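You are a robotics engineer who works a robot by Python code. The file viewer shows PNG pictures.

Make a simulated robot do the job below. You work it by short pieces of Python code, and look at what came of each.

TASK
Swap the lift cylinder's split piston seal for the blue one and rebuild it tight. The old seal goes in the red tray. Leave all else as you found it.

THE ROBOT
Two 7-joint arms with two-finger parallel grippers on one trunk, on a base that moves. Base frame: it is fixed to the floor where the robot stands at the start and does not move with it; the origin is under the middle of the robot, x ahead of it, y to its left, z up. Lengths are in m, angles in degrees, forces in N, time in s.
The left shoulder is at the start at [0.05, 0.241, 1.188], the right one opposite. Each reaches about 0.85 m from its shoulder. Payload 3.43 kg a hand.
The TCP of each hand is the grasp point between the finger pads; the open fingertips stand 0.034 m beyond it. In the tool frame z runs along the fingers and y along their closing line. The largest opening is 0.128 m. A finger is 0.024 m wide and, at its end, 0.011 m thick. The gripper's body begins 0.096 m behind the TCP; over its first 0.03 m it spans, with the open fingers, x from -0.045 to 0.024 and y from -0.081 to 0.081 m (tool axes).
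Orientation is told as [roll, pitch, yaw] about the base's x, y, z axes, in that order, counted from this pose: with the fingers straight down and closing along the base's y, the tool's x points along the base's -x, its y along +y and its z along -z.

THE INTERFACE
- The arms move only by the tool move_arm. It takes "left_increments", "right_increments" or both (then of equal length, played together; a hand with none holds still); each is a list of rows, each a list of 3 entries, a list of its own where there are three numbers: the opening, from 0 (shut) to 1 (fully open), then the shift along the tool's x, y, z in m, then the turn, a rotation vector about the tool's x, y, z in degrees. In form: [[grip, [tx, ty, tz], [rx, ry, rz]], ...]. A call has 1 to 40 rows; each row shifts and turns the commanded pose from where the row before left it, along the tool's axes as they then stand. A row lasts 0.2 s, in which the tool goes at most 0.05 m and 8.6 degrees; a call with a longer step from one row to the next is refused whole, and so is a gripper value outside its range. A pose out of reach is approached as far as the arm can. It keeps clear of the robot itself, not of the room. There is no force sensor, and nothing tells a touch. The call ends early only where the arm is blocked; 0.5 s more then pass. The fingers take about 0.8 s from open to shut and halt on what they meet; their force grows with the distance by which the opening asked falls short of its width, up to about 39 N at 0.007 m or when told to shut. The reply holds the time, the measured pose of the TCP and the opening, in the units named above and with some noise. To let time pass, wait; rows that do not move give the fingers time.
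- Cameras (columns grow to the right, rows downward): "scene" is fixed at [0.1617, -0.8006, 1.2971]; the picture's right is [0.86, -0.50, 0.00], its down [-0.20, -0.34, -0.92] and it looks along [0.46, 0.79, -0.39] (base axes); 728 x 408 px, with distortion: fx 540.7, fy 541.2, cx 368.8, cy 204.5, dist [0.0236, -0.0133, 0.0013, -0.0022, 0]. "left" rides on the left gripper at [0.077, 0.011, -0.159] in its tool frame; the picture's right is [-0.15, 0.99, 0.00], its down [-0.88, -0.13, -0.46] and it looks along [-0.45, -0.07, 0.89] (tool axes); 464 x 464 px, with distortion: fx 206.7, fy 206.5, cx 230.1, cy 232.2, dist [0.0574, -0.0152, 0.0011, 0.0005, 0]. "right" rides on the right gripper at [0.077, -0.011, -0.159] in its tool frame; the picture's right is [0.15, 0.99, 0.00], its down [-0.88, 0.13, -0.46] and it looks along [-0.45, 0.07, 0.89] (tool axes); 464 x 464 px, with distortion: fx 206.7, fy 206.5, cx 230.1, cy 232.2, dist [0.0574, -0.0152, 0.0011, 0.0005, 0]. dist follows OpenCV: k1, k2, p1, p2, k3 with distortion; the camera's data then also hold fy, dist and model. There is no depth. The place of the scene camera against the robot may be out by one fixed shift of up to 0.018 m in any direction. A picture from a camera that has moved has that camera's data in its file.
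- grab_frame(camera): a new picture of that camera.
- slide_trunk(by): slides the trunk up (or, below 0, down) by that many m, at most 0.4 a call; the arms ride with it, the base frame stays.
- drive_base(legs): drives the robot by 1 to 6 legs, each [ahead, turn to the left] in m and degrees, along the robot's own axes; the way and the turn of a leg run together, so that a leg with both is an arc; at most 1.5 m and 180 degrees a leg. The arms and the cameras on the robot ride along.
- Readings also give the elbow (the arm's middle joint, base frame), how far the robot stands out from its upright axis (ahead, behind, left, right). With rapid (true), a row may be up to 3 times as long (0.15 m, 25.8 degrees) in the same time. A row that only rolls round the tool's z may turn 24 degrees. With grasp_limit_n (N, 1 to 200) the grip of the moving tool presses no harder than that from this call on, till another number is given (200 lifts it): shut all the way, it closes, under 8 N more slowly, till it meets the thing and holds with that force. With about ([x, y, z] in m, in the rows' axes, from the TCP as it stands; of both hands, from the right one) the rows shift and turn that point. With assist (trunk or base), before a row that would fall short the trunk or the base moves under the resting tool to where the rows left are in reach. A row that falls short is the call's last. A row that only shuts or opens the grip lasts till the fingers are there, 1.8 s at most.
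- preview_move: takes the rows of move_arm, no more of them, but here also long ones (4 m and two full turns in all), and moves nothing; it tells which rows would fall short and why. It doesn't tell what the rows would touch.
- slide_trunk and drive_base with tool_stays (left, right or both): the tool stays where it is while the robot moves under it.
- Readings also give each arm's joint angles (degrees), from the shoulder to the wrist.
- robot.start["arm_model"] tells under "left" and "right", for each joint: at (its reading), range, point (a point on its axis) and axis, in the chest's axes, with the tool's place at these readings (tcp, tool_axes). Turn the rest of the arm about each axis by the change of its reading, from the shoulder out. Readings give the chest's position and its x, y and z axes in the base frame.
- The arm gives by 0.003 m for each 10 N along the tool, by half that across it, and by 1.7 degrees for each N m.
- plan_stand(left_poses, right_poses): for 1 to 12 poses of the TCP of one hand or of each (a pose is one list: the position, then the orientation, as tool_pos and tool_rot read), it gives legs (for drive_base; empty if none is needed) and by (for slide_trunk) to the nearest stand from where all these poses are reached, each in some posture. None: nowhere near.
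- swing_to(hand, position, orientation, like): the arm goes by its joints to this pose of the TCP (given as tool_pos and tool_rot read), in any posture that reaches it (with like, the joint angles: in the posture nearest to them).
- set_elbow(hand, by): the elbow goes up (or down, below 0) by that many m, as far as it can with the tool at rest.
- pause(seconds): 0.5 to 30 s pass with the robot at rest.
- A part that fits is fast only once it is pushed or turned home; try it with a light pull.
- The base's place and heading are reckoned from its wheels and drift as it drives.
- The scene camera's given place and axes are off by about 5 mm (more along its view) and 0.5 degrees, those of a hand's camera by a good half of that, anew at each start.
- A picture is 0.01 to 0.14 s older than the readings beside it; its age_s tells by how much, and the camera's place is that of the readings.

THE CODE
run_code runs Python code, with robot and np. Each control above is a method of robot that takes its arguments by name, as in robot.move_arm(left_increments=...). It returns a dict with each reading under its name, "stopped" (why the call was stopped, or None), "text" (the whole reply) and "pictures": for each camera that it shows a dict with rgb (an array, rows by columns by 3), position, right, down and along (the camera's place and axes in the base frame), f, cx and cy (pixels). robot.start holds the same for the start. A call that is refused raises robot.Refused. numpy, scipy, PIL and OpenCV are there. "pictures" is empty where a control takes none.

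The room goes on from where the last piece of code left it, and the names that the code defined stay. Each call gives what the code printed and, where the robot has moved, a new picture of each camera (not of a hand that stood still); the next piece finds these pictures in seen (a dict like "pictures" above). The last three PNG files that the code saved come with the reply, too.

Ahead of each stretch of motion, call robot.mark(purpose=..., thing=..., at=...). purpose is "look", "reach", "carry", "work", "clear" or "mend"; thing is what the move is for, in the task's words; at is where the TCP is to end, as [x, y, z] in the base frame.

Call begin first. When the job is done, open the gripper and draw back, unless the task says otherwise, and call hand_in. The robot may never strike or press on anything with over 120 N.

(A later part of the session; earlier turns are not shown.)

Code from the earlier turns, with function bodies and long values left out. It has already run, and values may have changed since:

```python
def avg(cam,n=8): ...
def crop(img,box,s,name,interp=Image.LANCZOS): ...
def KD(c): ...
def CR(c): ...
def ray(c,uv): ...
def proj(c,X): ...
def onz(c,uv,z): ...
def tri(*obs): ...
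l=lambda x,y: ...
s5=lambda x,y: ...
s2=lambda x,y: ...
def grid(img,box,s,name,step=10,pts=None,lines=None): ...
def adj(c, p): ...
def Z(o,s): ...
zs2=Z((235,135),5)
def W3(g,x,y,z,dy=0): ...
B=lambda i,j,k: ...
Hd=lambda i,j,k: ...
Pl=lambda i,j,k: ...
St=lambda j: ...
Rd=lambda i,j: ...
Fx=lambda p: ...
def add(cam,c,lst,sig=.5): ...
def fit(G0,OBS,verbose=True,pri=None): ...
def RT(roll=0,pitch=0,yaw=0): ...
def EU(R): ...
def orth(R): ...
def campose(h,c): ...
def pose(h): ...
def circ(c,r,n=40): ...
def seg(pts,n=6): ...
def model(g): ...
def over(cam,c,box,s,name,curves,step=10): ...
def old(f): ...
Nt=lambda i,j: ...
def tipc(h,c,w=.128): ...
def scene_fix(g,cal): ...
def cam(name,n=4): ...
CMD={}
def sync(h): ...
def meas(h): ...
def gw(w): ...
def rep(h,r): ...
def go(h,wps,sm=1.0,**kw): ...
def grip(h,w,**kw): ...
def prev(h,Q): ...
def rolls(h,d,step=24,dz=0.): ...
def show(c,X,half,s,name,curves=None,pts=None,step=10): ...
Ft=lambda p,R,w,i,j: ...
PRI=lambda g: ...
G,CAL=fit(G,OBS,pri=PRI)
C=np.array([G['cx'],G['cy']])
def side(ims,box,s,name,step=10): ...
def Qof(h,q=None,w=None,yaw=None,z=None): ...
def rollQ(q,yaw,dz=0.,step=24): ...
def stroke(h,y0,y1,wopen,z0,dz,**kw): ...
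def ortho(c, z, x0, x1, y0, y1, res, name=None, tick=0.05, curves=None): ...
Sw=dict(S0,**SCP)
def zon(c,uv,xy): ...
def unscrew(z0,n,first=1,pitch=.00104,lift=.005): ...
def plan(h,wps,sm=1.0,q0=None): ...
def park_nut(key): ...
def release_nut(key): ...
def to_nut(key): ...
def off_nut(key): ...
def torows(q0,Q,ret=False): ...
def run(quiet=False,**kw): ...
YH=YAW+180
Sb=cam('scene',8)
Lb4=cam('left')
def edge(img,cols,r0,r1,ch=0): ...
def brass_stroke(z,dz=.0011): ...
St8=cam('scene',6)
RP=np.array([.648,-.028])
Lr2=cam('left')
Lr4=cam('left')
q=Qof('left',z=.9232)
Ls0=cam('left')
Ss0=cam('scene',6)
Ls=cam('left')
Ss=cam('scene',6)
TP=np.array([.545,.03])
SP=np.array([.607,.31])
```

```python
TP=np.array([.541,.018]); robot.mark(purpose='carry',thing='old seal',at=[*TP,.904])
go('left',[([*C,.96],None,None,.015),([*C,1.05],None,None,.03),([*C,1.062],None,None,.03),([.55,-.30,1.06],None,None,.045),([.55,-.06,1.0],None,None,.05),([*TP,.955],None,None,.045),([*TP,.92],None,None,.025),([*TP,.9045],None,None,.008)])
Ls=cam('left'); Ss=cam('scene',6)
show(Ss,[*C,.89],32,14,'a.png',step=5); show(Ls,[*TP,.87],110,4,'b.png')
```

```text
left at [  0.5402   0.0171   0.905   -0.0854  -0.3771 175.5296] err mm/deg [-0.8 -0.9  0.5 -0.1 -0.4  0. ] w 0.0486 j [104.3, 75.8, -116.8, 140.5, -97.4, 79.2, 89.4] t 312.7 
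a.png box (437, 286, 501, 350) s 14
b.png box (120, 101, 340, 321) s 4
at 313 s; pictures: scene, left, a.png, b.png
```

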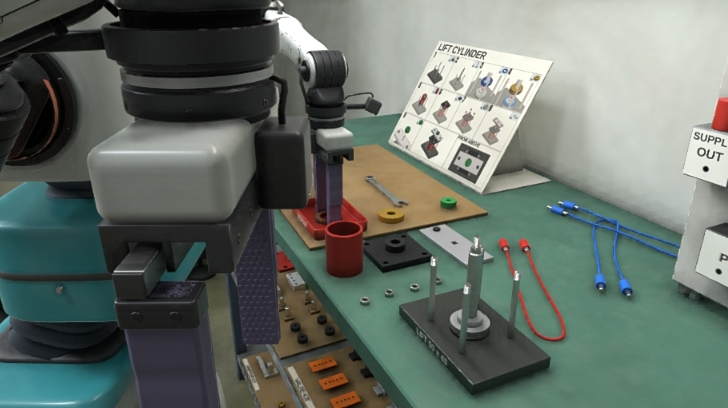

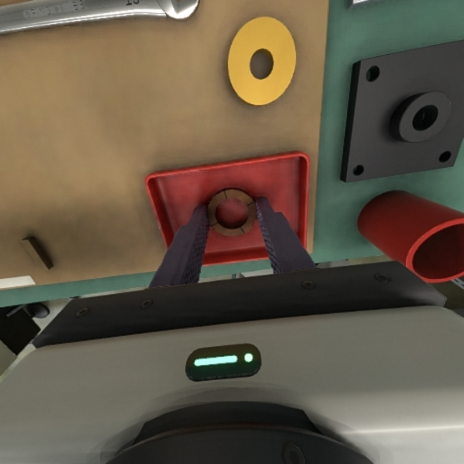

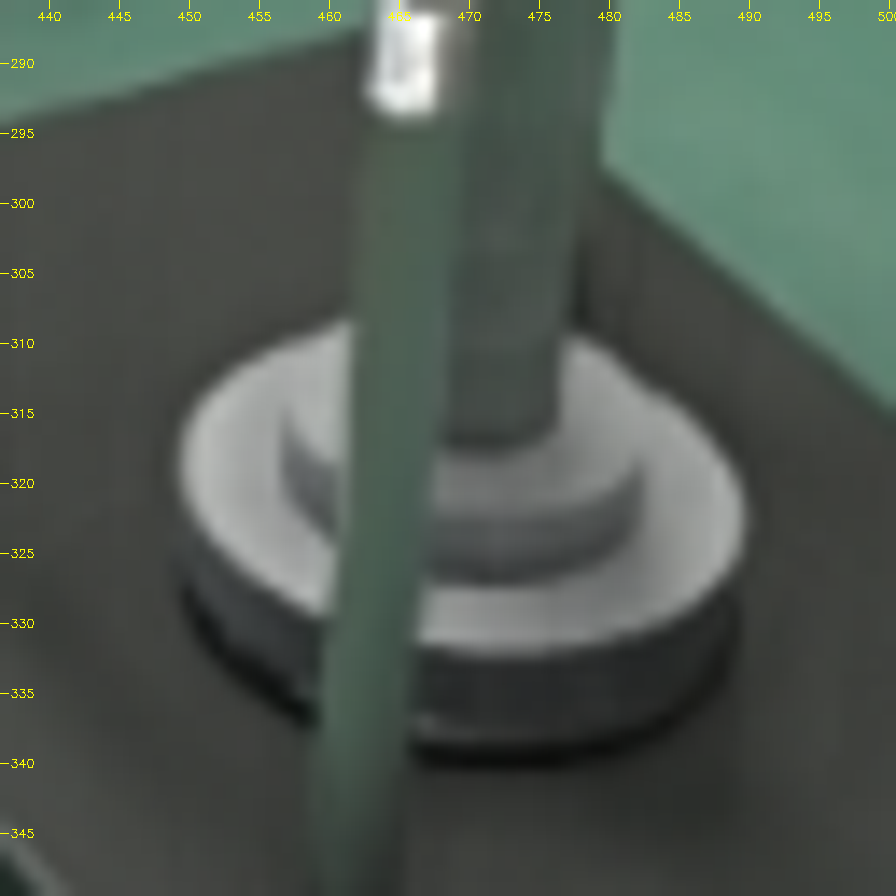

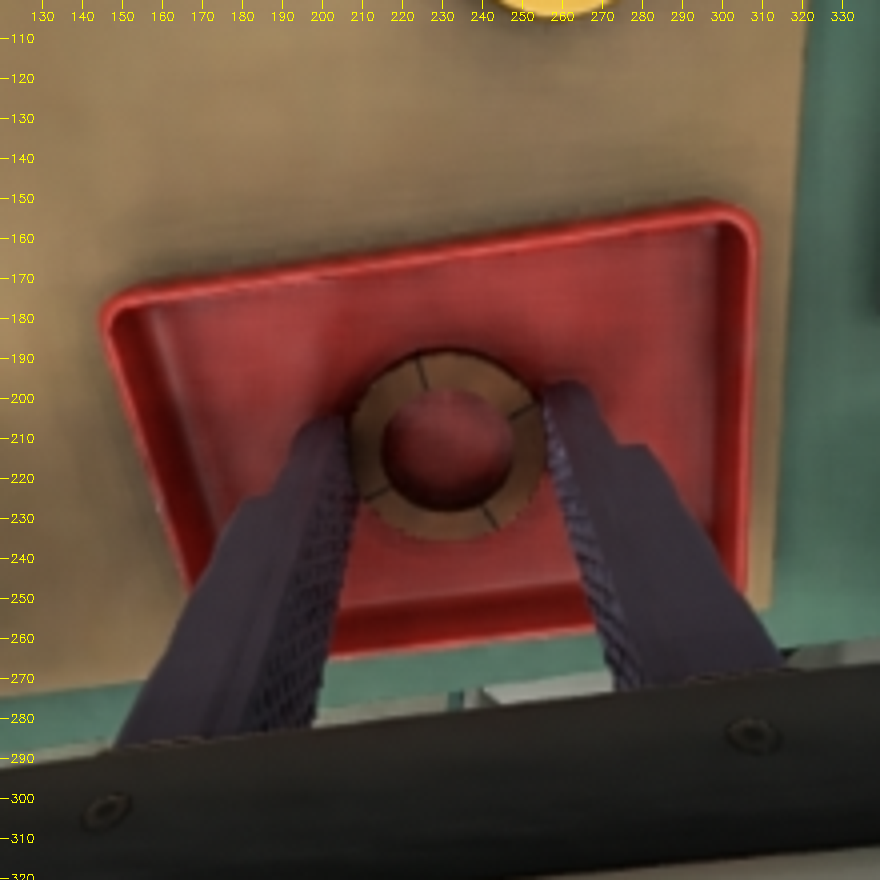

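```python
q=Qof('left',z=.9035); run(left=np.array([q,Qof('left',q,w=.062)]),quiet=True)
SP=np.array([.609,.308]); robot.mark(purpose='reach',thing='blue seal',at=[*SP,.901])
go('left',[([*TP,.935],None,None,.025),([.565,.08,.965],None,.066,.045),([.603,.28,.95],None,.068,.05),([*SP,.925],None,.068,.025)])
Ln=cam('left'); Sn=cam('scene',6)
ortho(Ln,.8725,SP[0]-.05,SP[0]+.05,SP[1]-.05,SP[1]+.05,.0001,'a.png',tick=.01,curves=[circ([*SP,.8725],.0247)]);
```

```text
left at [  0.6091   0.3095   0.9235  -0.0303  -0.2785 175.4826] err mm/deg [ 0.2  1.5 -1.5 -0.  -0.3 -0. ] w 0.0676 j [107.7, 122.5, -104.1, 115.0, -98.0, 95.1, 18.1] t 316.0
at 316 s; pictures: scene, left, a.png
```

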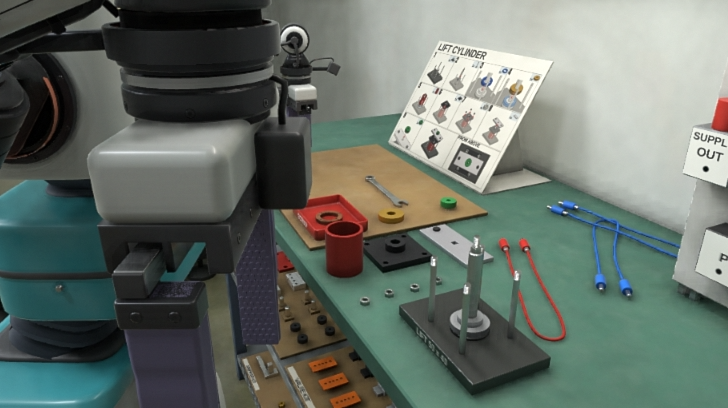

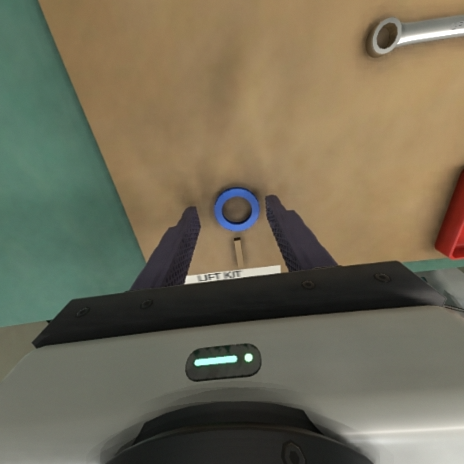

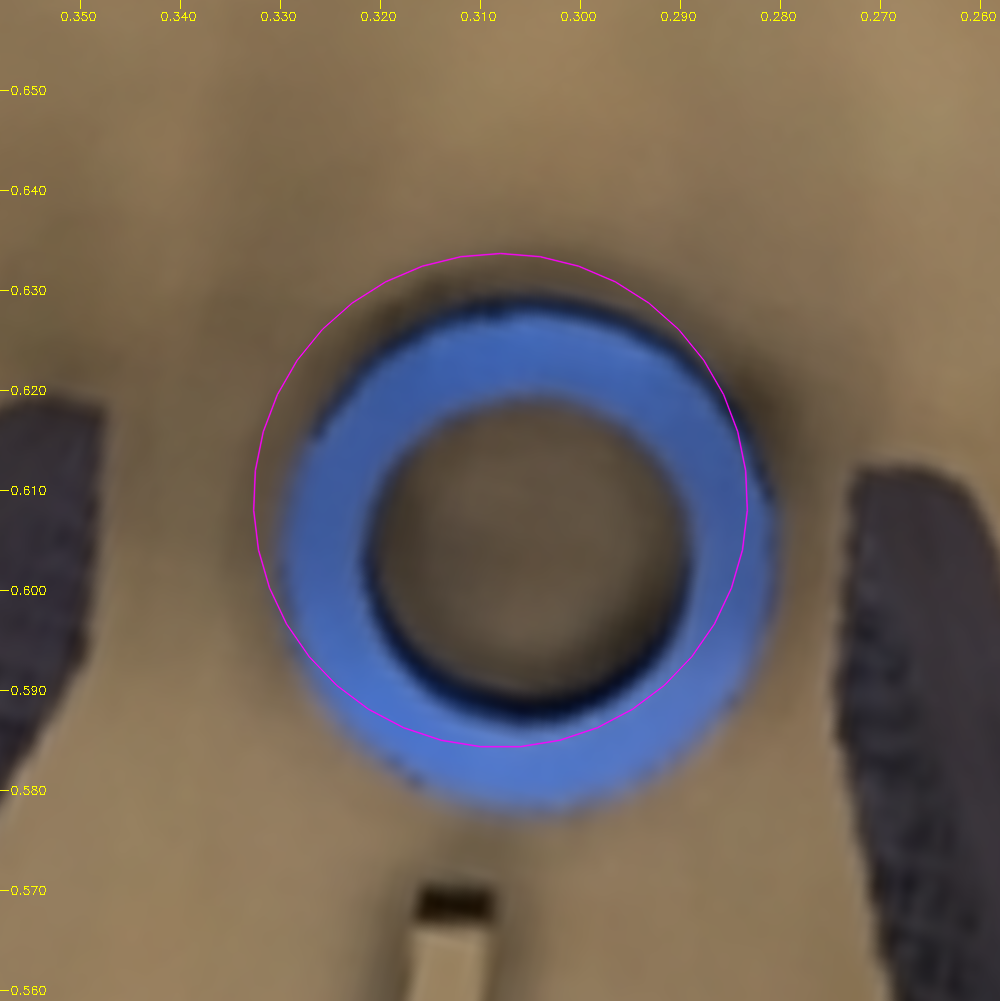

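```python
SP=np.array([.6025,.3043])
go('left',[([*SP,.912],None,.062,.012),([*SP,.9015],None,.06,.008)],sm=.6)
grip('left',0,grasp_limit_n=25)
Ln0=cam('left')
side([Ls,Ln0],(190,170,275,250),9,'b.png')
```

```text
left at [  0.6023   0.3021   0.9017   0.0266  -0.2983 175.4088] err mm/deg [-0.2 -2.1  0.2  0.  -0.3 -0.1] w 0.0596 j [106.4, 123.3, -107.8, 116.2, -99.7, 90.7, 19.0] t 317.3 
left at [  0.602    0.3042   0.9012   0.0497  -0.0876 175.3826] err mm/deg [-0.6 -0.1 -0.3  0.  -0.1 -0.1] w 0.0484 j [106.3, 123.5, -107.8, 116.3, -99.7, 90.5, 18.9] t 318.2
at 318 s; pictures: scene, left, b.png
```

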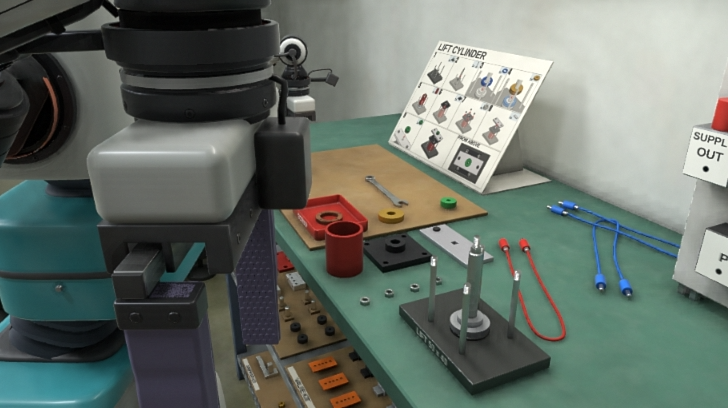

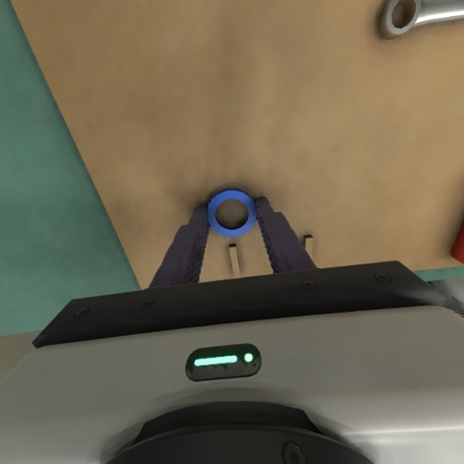

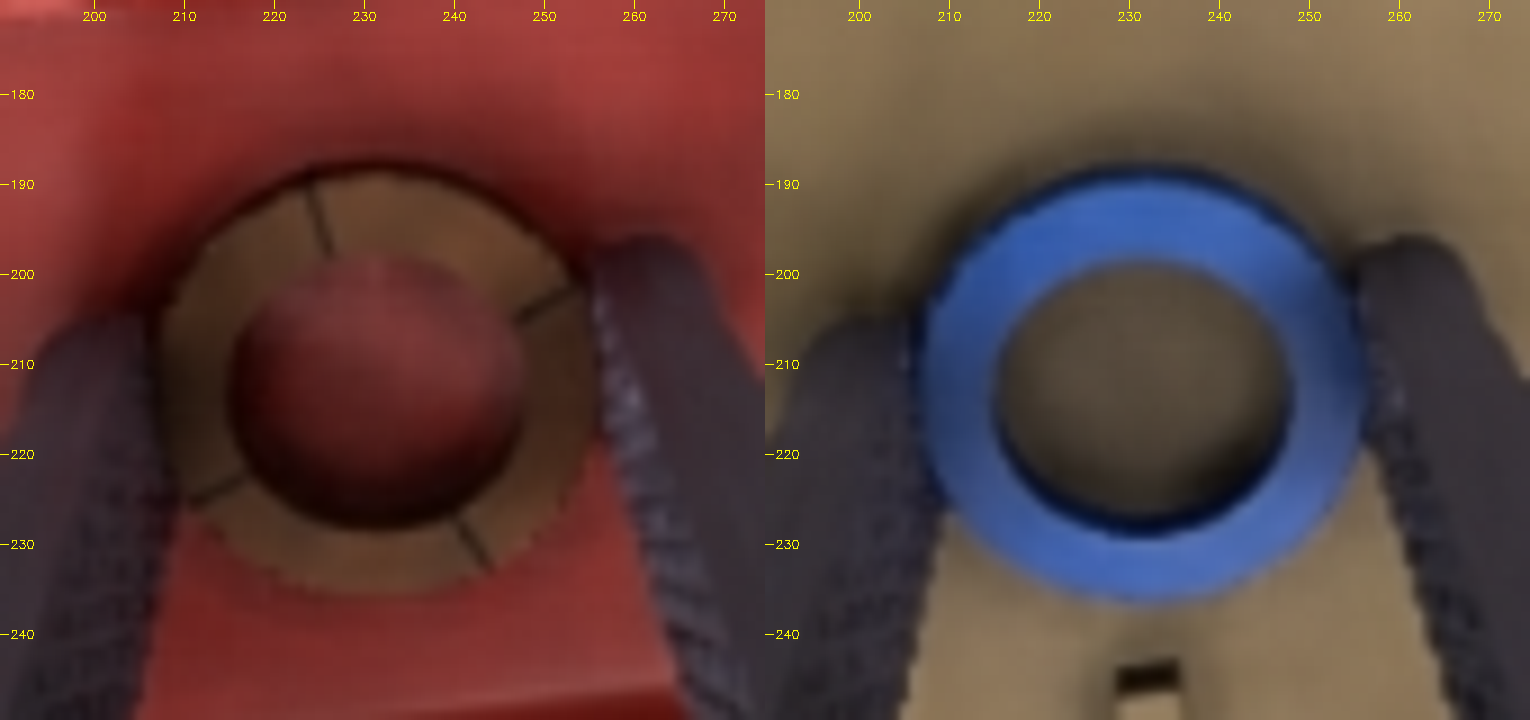

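```python
robot.mark(purpose='carry',thing='blue seal',at=[*C,.9232])
go('left',[([*SP,.93],None,None,.02),([.605,.22,.99],None,None,.05),([.59,-.12,1.05],None,None,.05),([.552,-.34,1.062],None,None,.05),([*C,1.058],None,None,.025),([*C,1.04],None,None,.015),([*C,.96],None,None,.03),([*C,.9335],None,None,.012)])
Ln1=cam('left',6); Sn=cam('scene',6)
side([Ls0,Ln1],(190,170,275,250),9,'b.png'); side([Ss0,Sn],(435,285,505,350),11,'a.png')
```

```text
left at [  0.5445  -0.3773   0.9325   0.0495  -0.3778 175.3237] err mm/deg [-1.5  0.3 -1.   0.  -0.4 -0.2] w 0.0484 j [94.6, -2.3, -100.6, 67.8, -81.3, 81.7, 93.8] t 323.4
at 323 s; pictures: scene, left, b.png, a.png
```

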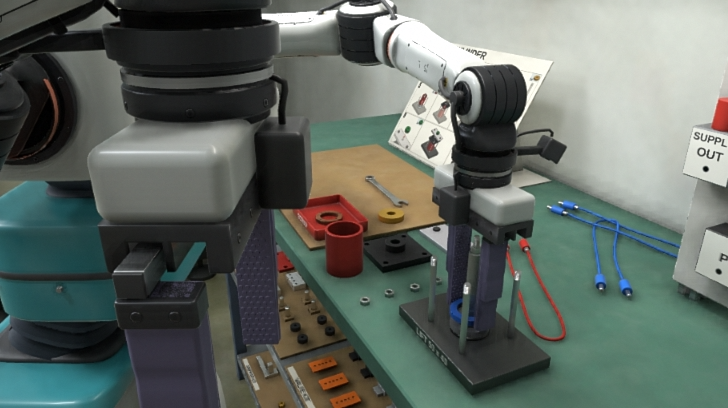

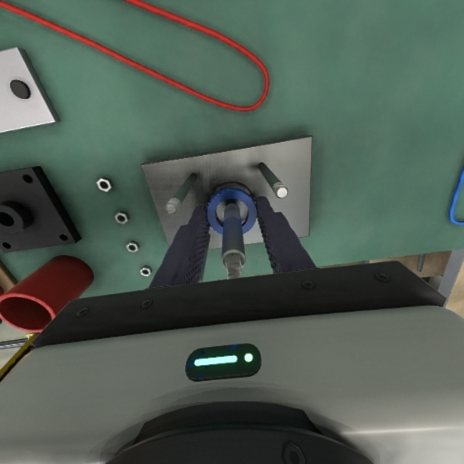

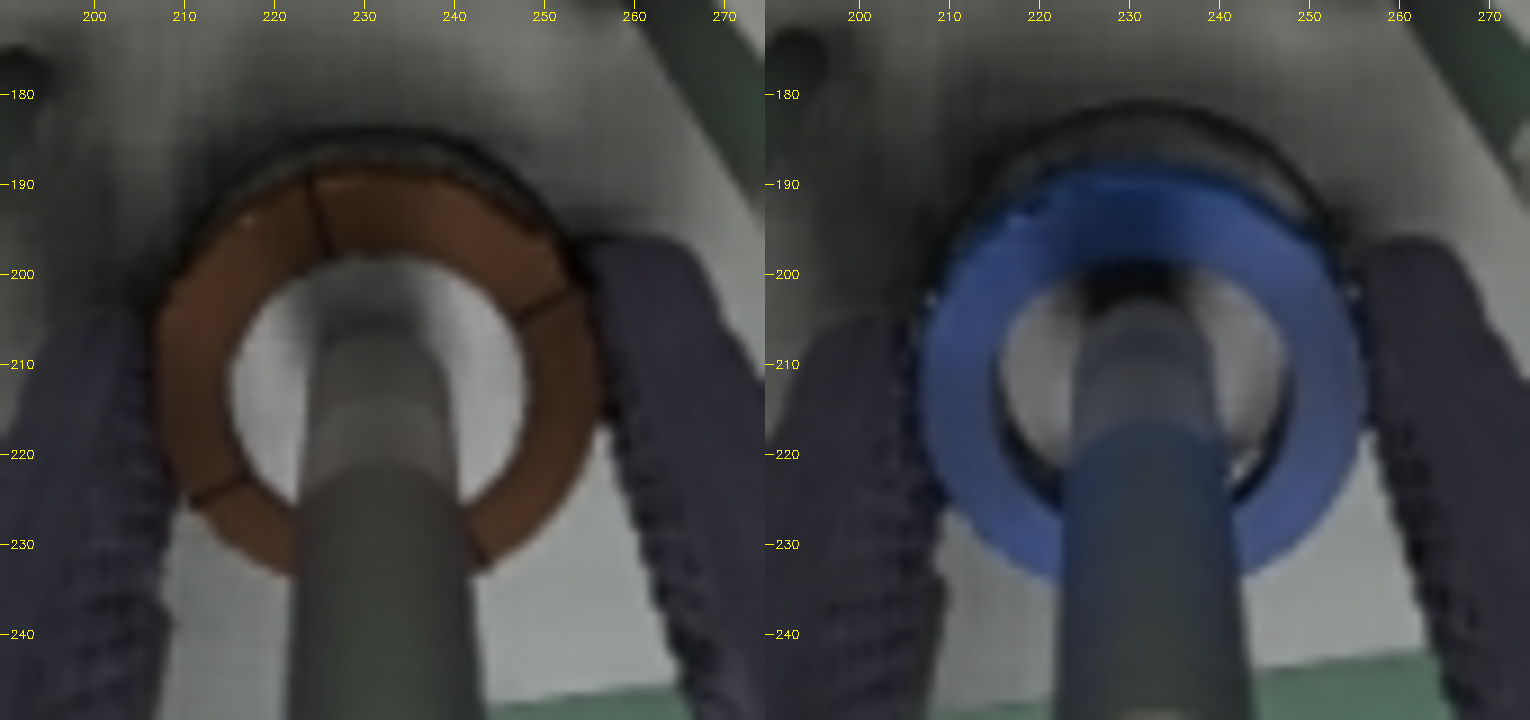

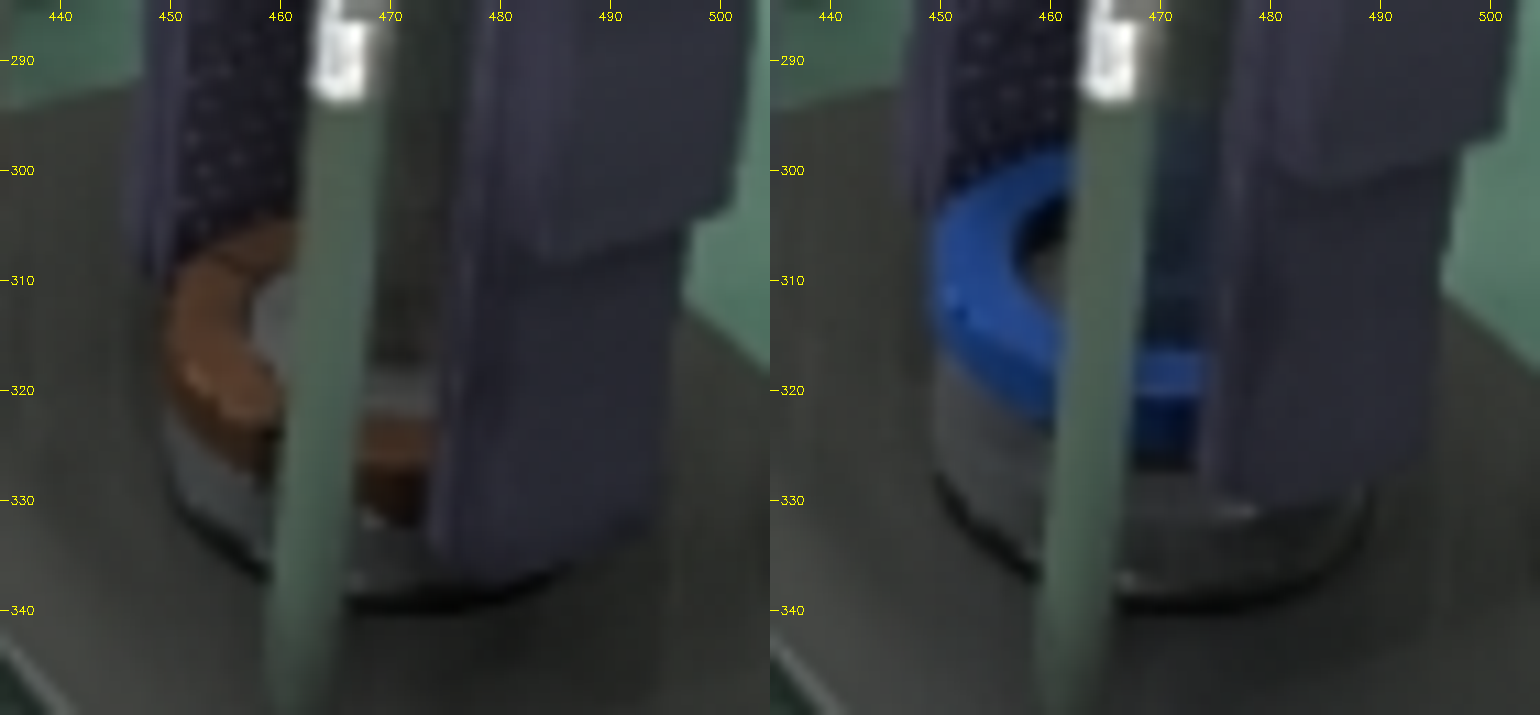

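```python
robot.mark(purpose='work',thing='blue seal',at=[*C,.9225])
c2=C+[.0004,0]
go('left',[([*c2,.931],None,None,.003),([*c2,.9205],None,None,.003)],sm=.6)
Ln2=cam('left',6); Sn2=cam('scene',6)
side([Ls0,Ln2],(190,170,275,250),9,'b.png'); side([Ss0,Sn2],(435,285,505,350),11,'a.png')
```

```text
left at [  0.5457  -0.3795   0.9238   0.1581  -0.2627 175.4395] err mm/deg [-0.8 -1.9  3.3  0.2 -0.3 -0.1] w 0.0484 j [93.7, -2.5, -101.1, 67.3, -81.9, 80.9, 93.5] t 324.6
at 325 s; pictures: scene, left, b.png, a.png
```

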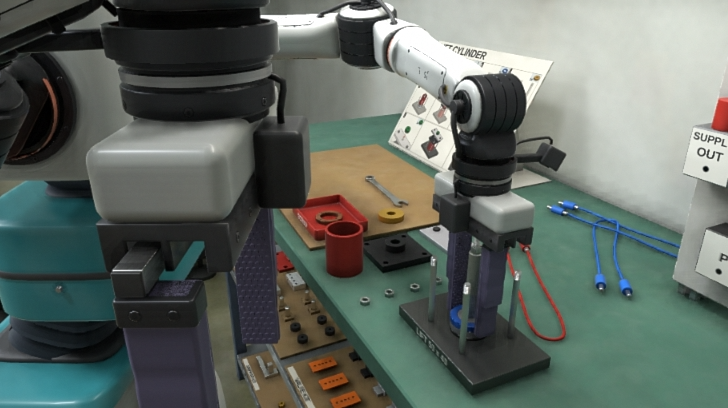

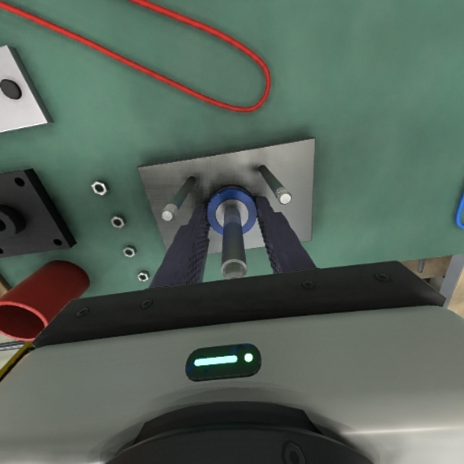

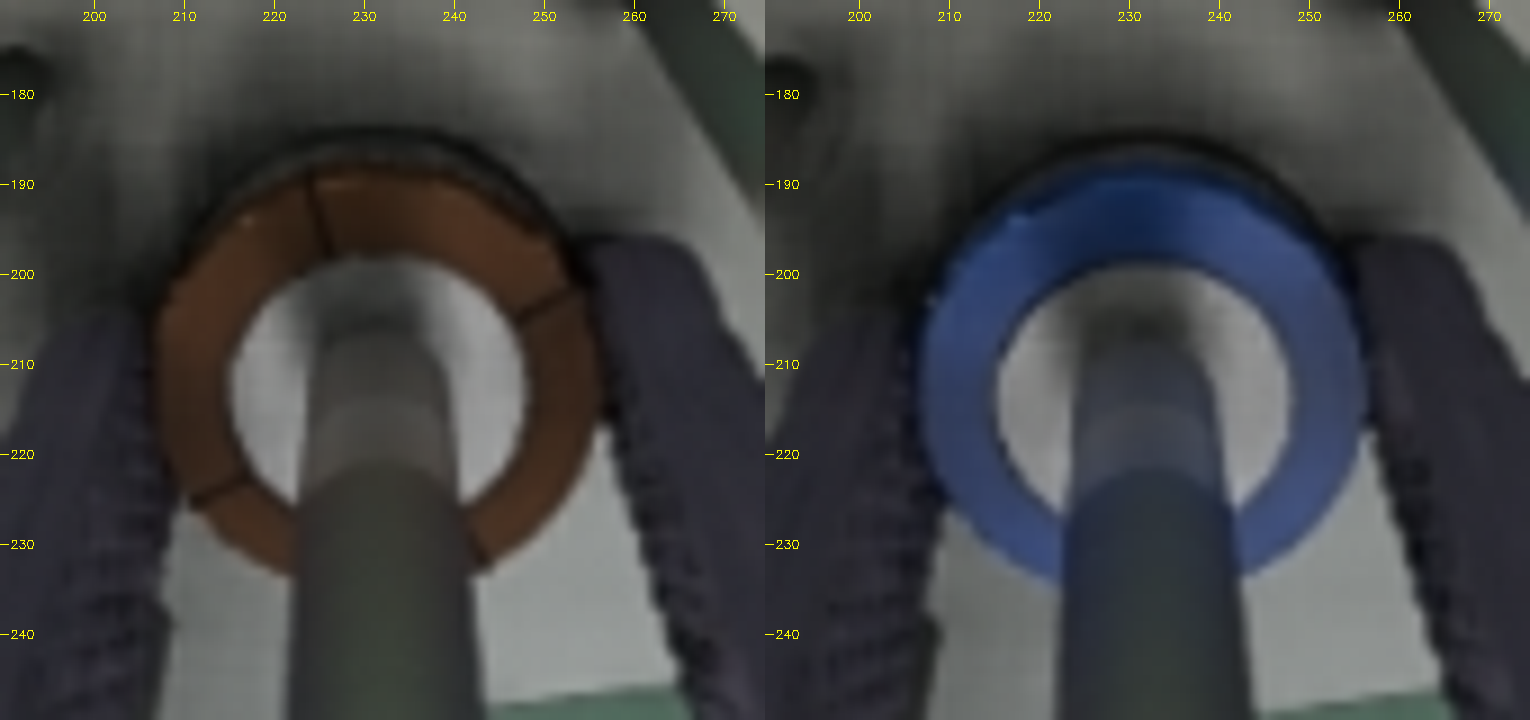

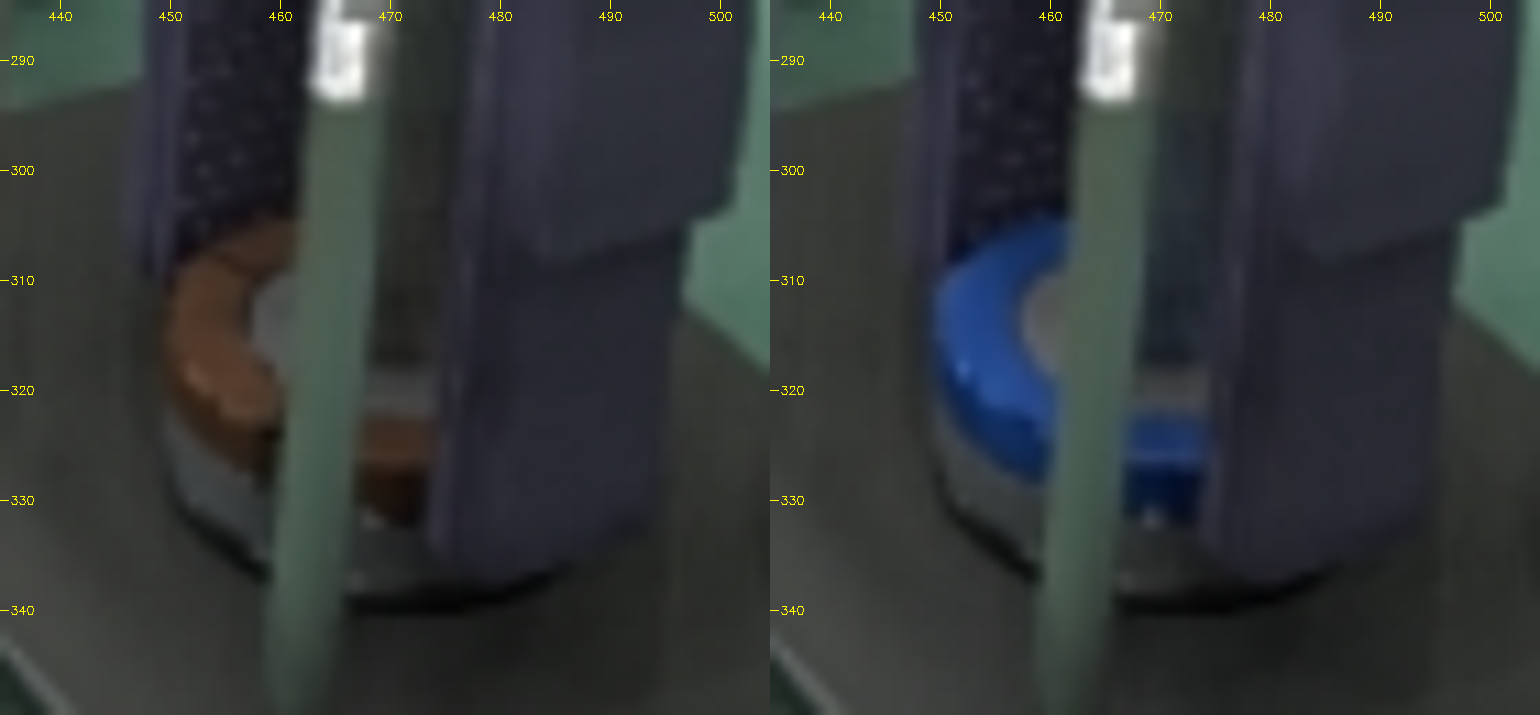

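```python
q=Qof('left',z=.9228); run(left=np.array([q,Qof('left',q,w=.06)]),quiet=True,grasp_limit_n=200)
robot.mark(purpose='reach',thing='brass piston nut',at=[*RP,.904])
go('left',[([*C,.95],None,None,.02),([*C,1.05],None,None,.035),([.556,-.33,1.056],None,None,.04),([.63,-.09,1.0],None,None,.05),([*RP,.94],None,None,.04),([*RP,.904],None,None,.016)])
Lr5=cam('left'); Sn3=cam('scene',6)
side([Lr4,Lr5],(195,175,270,250),9,'b.png'); show(Sn3,[*C,.89],32,14,'a.png',step=5)
```

```text
left at [  0.6477  -0.0291   0.9028   0.199   -0.2304 175.3601] err mm/deg [-0.3 -1.1 -1.2  0.2 -0.2 -0.1] w 0.0602 j [94.0, 64.2, -104.1, 115.7, -92.8, 79.7, 76.2] t 329.1 
a.png box (437, 286, 501, 350) s 14
at 329 s; pictures: scene, left, b.png, a.png
```

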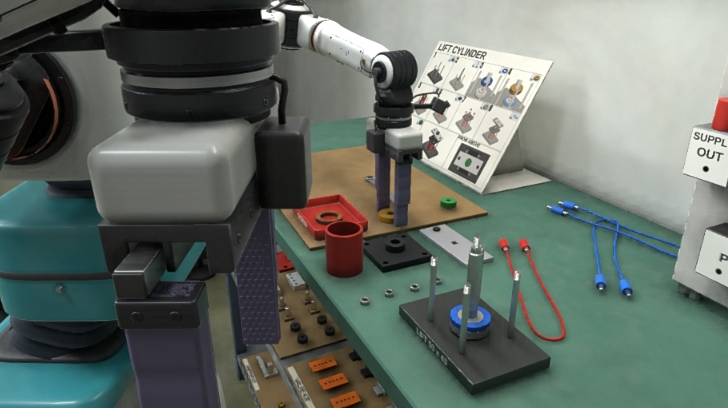

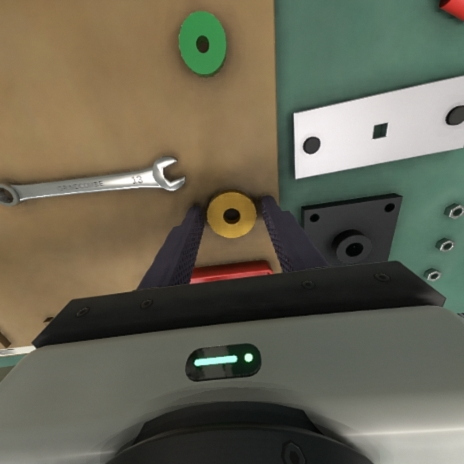

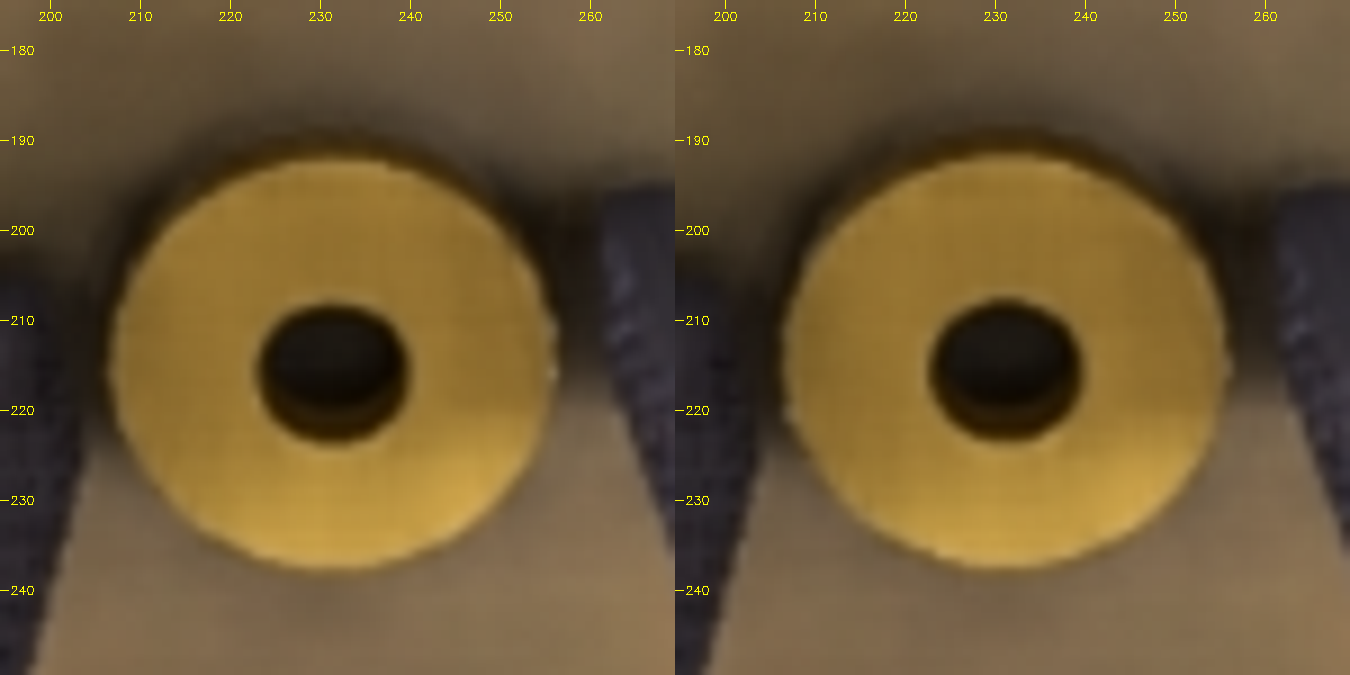

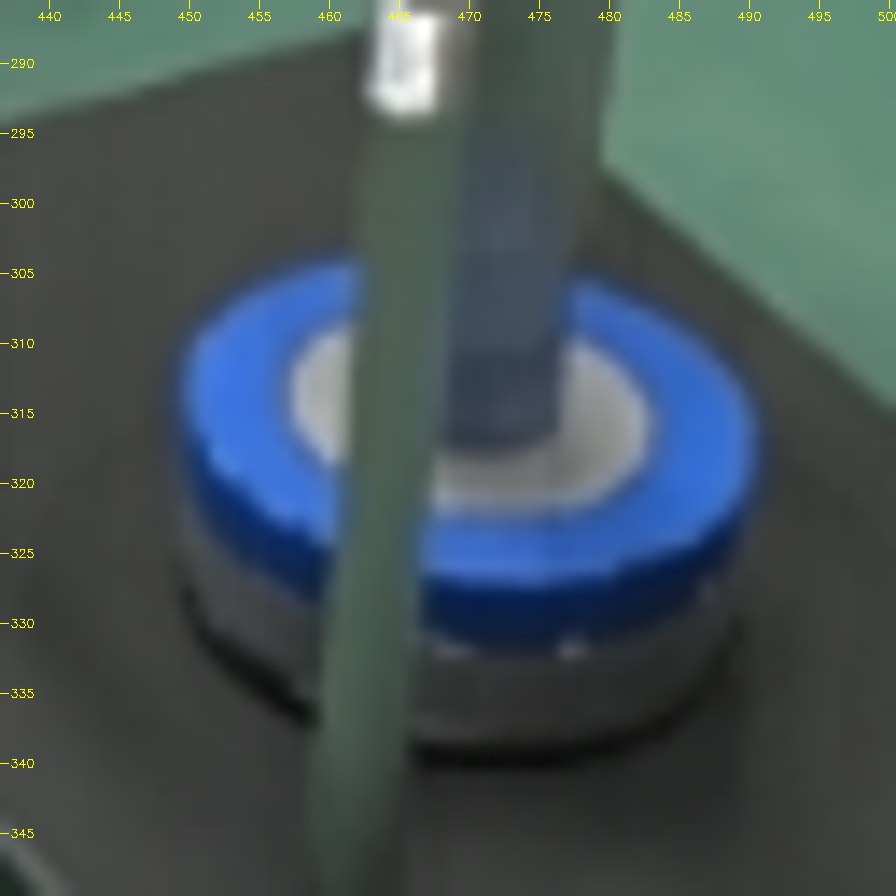

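```python
grip('left',0)
robot.mark(purpose='carry',thing='brass piston nut',at=[*C,.937])
go('left',[([*RP,.93],YH,None,.02),([.63,-.09,1.0],195,None,.05),([.556,-.33,1.062],240,None,.05),([*C,1.06],248,None,.025),([*C,1.048],248,None,.012),([*C,1.029],248,None,.008)])
Lr6=cam('left',6); Sr6=cam('scene',6)
side([Lr2,Lr6],(211,195,251,235),16,'b.png',5); show(Sr6,[*C,.995],32,14,'a.png',[circ([*C,.9902],.024),circ([*C,1.002],.008)],step=5)
```

```text
left at [  0.6473  -0.0287   0.9027   0.2011  -0.2048 175.3548] err mm/deg [-0.7 -0.7 -1.3  0.2 -0.2 -0.1] w 0.0472 j [93.9, 64.2, -104.0, 115.8, -92.9, 79.7, 76.3] t 330.1 
left at [  0.5466  -0.3781   1.0292  -0.504   -0.1387 247.5852] err mm/deg [ 0.6 -0.5  0.2 -0.5 -0.1 -0.4] w 0.0472 j [104.9, -2.7, -97.6, 65.2, -72.6, 88.9, 163.7] t 333.6 
a.png box (444, 211, 508, 275) s 14
at 334 s; pictures: scene, left, b.png, a.png
```

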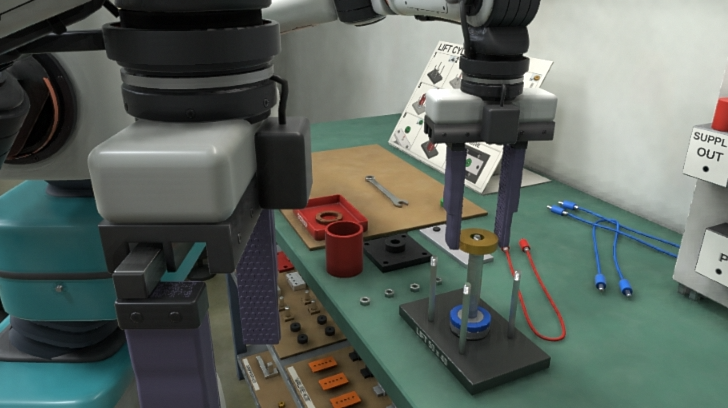

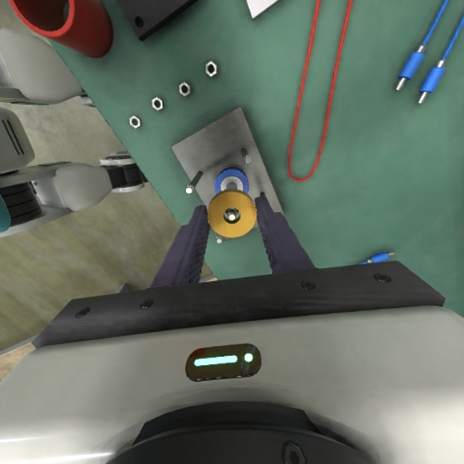

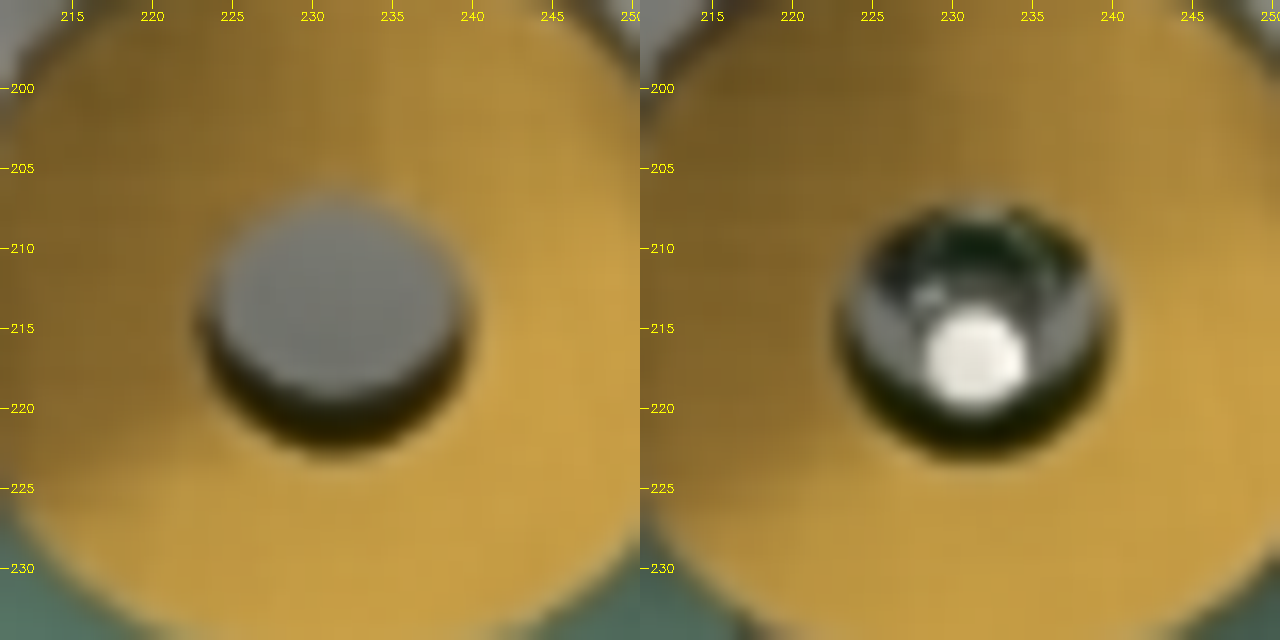

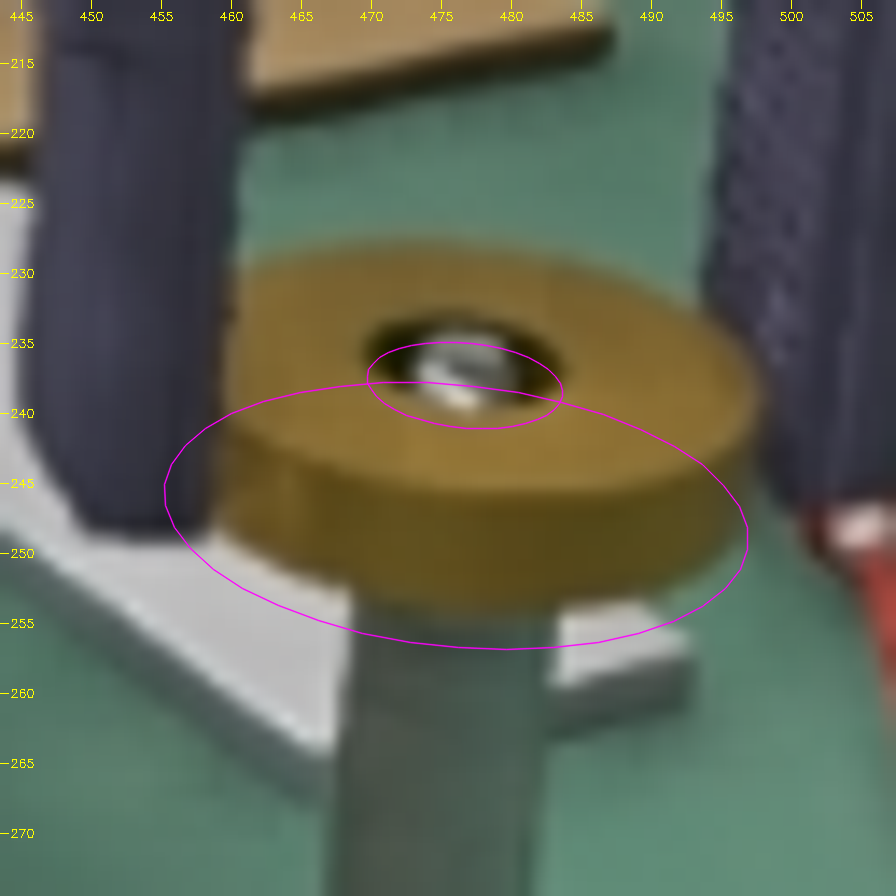

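```python
c2=C+[-.0003,-.0008]
go('left',[([*c2,1.027],None,None,.002),([*c2,1.014],None,None,.004)],sm=.6)
Lr7=cam('left',4); Sr7=cam('scene',4)
side([Sr6,Sr7],(444,215,508,279),11,'a.png')
```

```text
left at [  0.547   -0.378    1.0139  -0.4045  -0.0701 247.5379] err mm/deg [ 1.2  0.3 -0.1 -0.4 -0.1 -0.5] w 0.0472 j [103.6, -2.7, -98.5, 65.9, -73.4, 87.5, 164.2] t 334.9
at 335 s; pictures: scene, left, a.png
```

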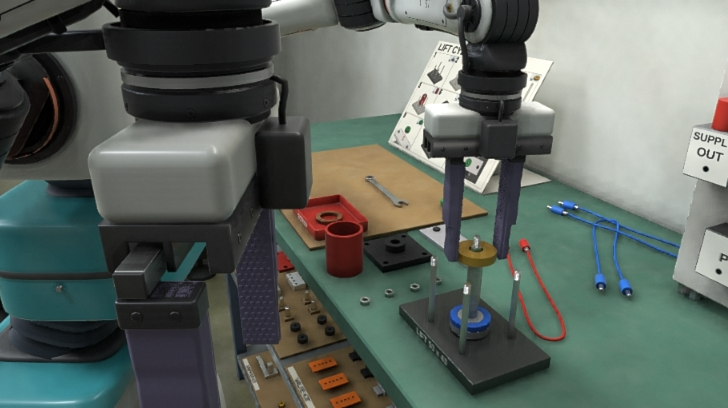

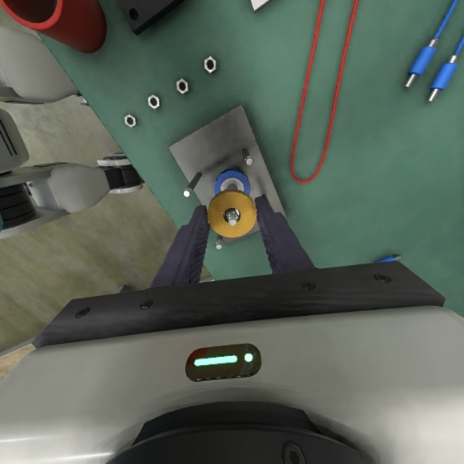

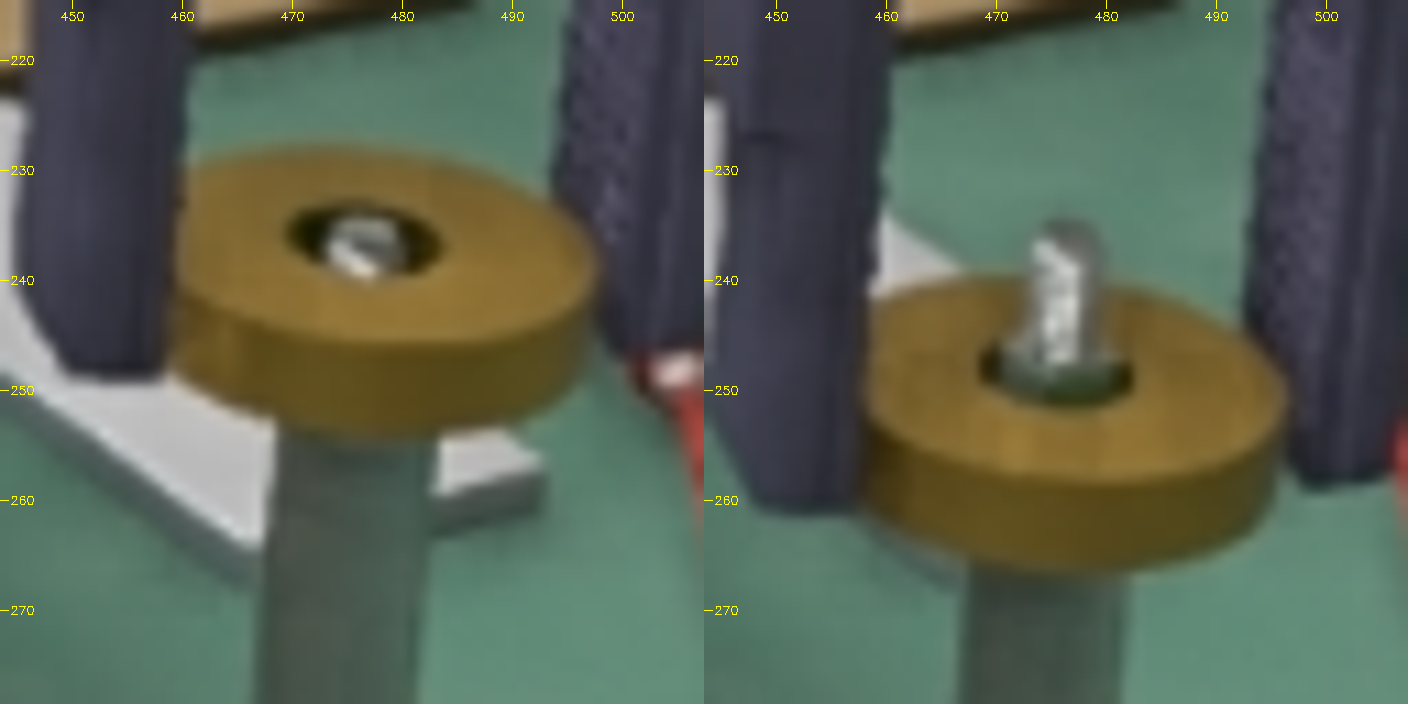

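```python
c2=C+[0,-.0002]
go('left',[([*c2,.95],None,None,.016),([*c2,.9335],None,None,.005)],sm=.7)
Su0=cam('scene',6)
robot.mark(purpose='work',thing='brass piston nut',at=[*C,.932])
run(left=np.array(rollQ(Qof('left'),-84,-.0009,22)))
Su1=cam('scene',6)
side([St8,Su0,Su1],(440,290,500,348),9,'a.png')
for nm,im in dict(Sb=Sb,St8=St8,Su0=Su0,Su1=Su1).items(): print(nm,edge(im,range(472,477),313,321).mean())
```

```text
left at [  0.5473  -0.3778   0.9354  -0.1689  -0.1301 247.5701] err mm/deg [ 1.2 -0.   1.9 -0.2 -0.1 -0.4] w 0.0472 j [96.6, -2.8, -103.3, 67.4, -78.3, 80.1, 165.4] t 336.9 
left at [  0.5465  -0.3775   0.9348  -0.0279  -0.2148 -84.0777] err mm/deg [ 0.5  0.3  2.2 -0.  -0.2 -0.1] w 0.0472 j [90.6, -1.8, -94.3, 67.7, -87.8, 86.1, -165.4] t 340.7 
Sb 319.43513196413943
St8 316.3793594315157
Su0 316.43590950620694
Su1 318.38255796653317
at 341 s; pictures: scene, left, a.png
```

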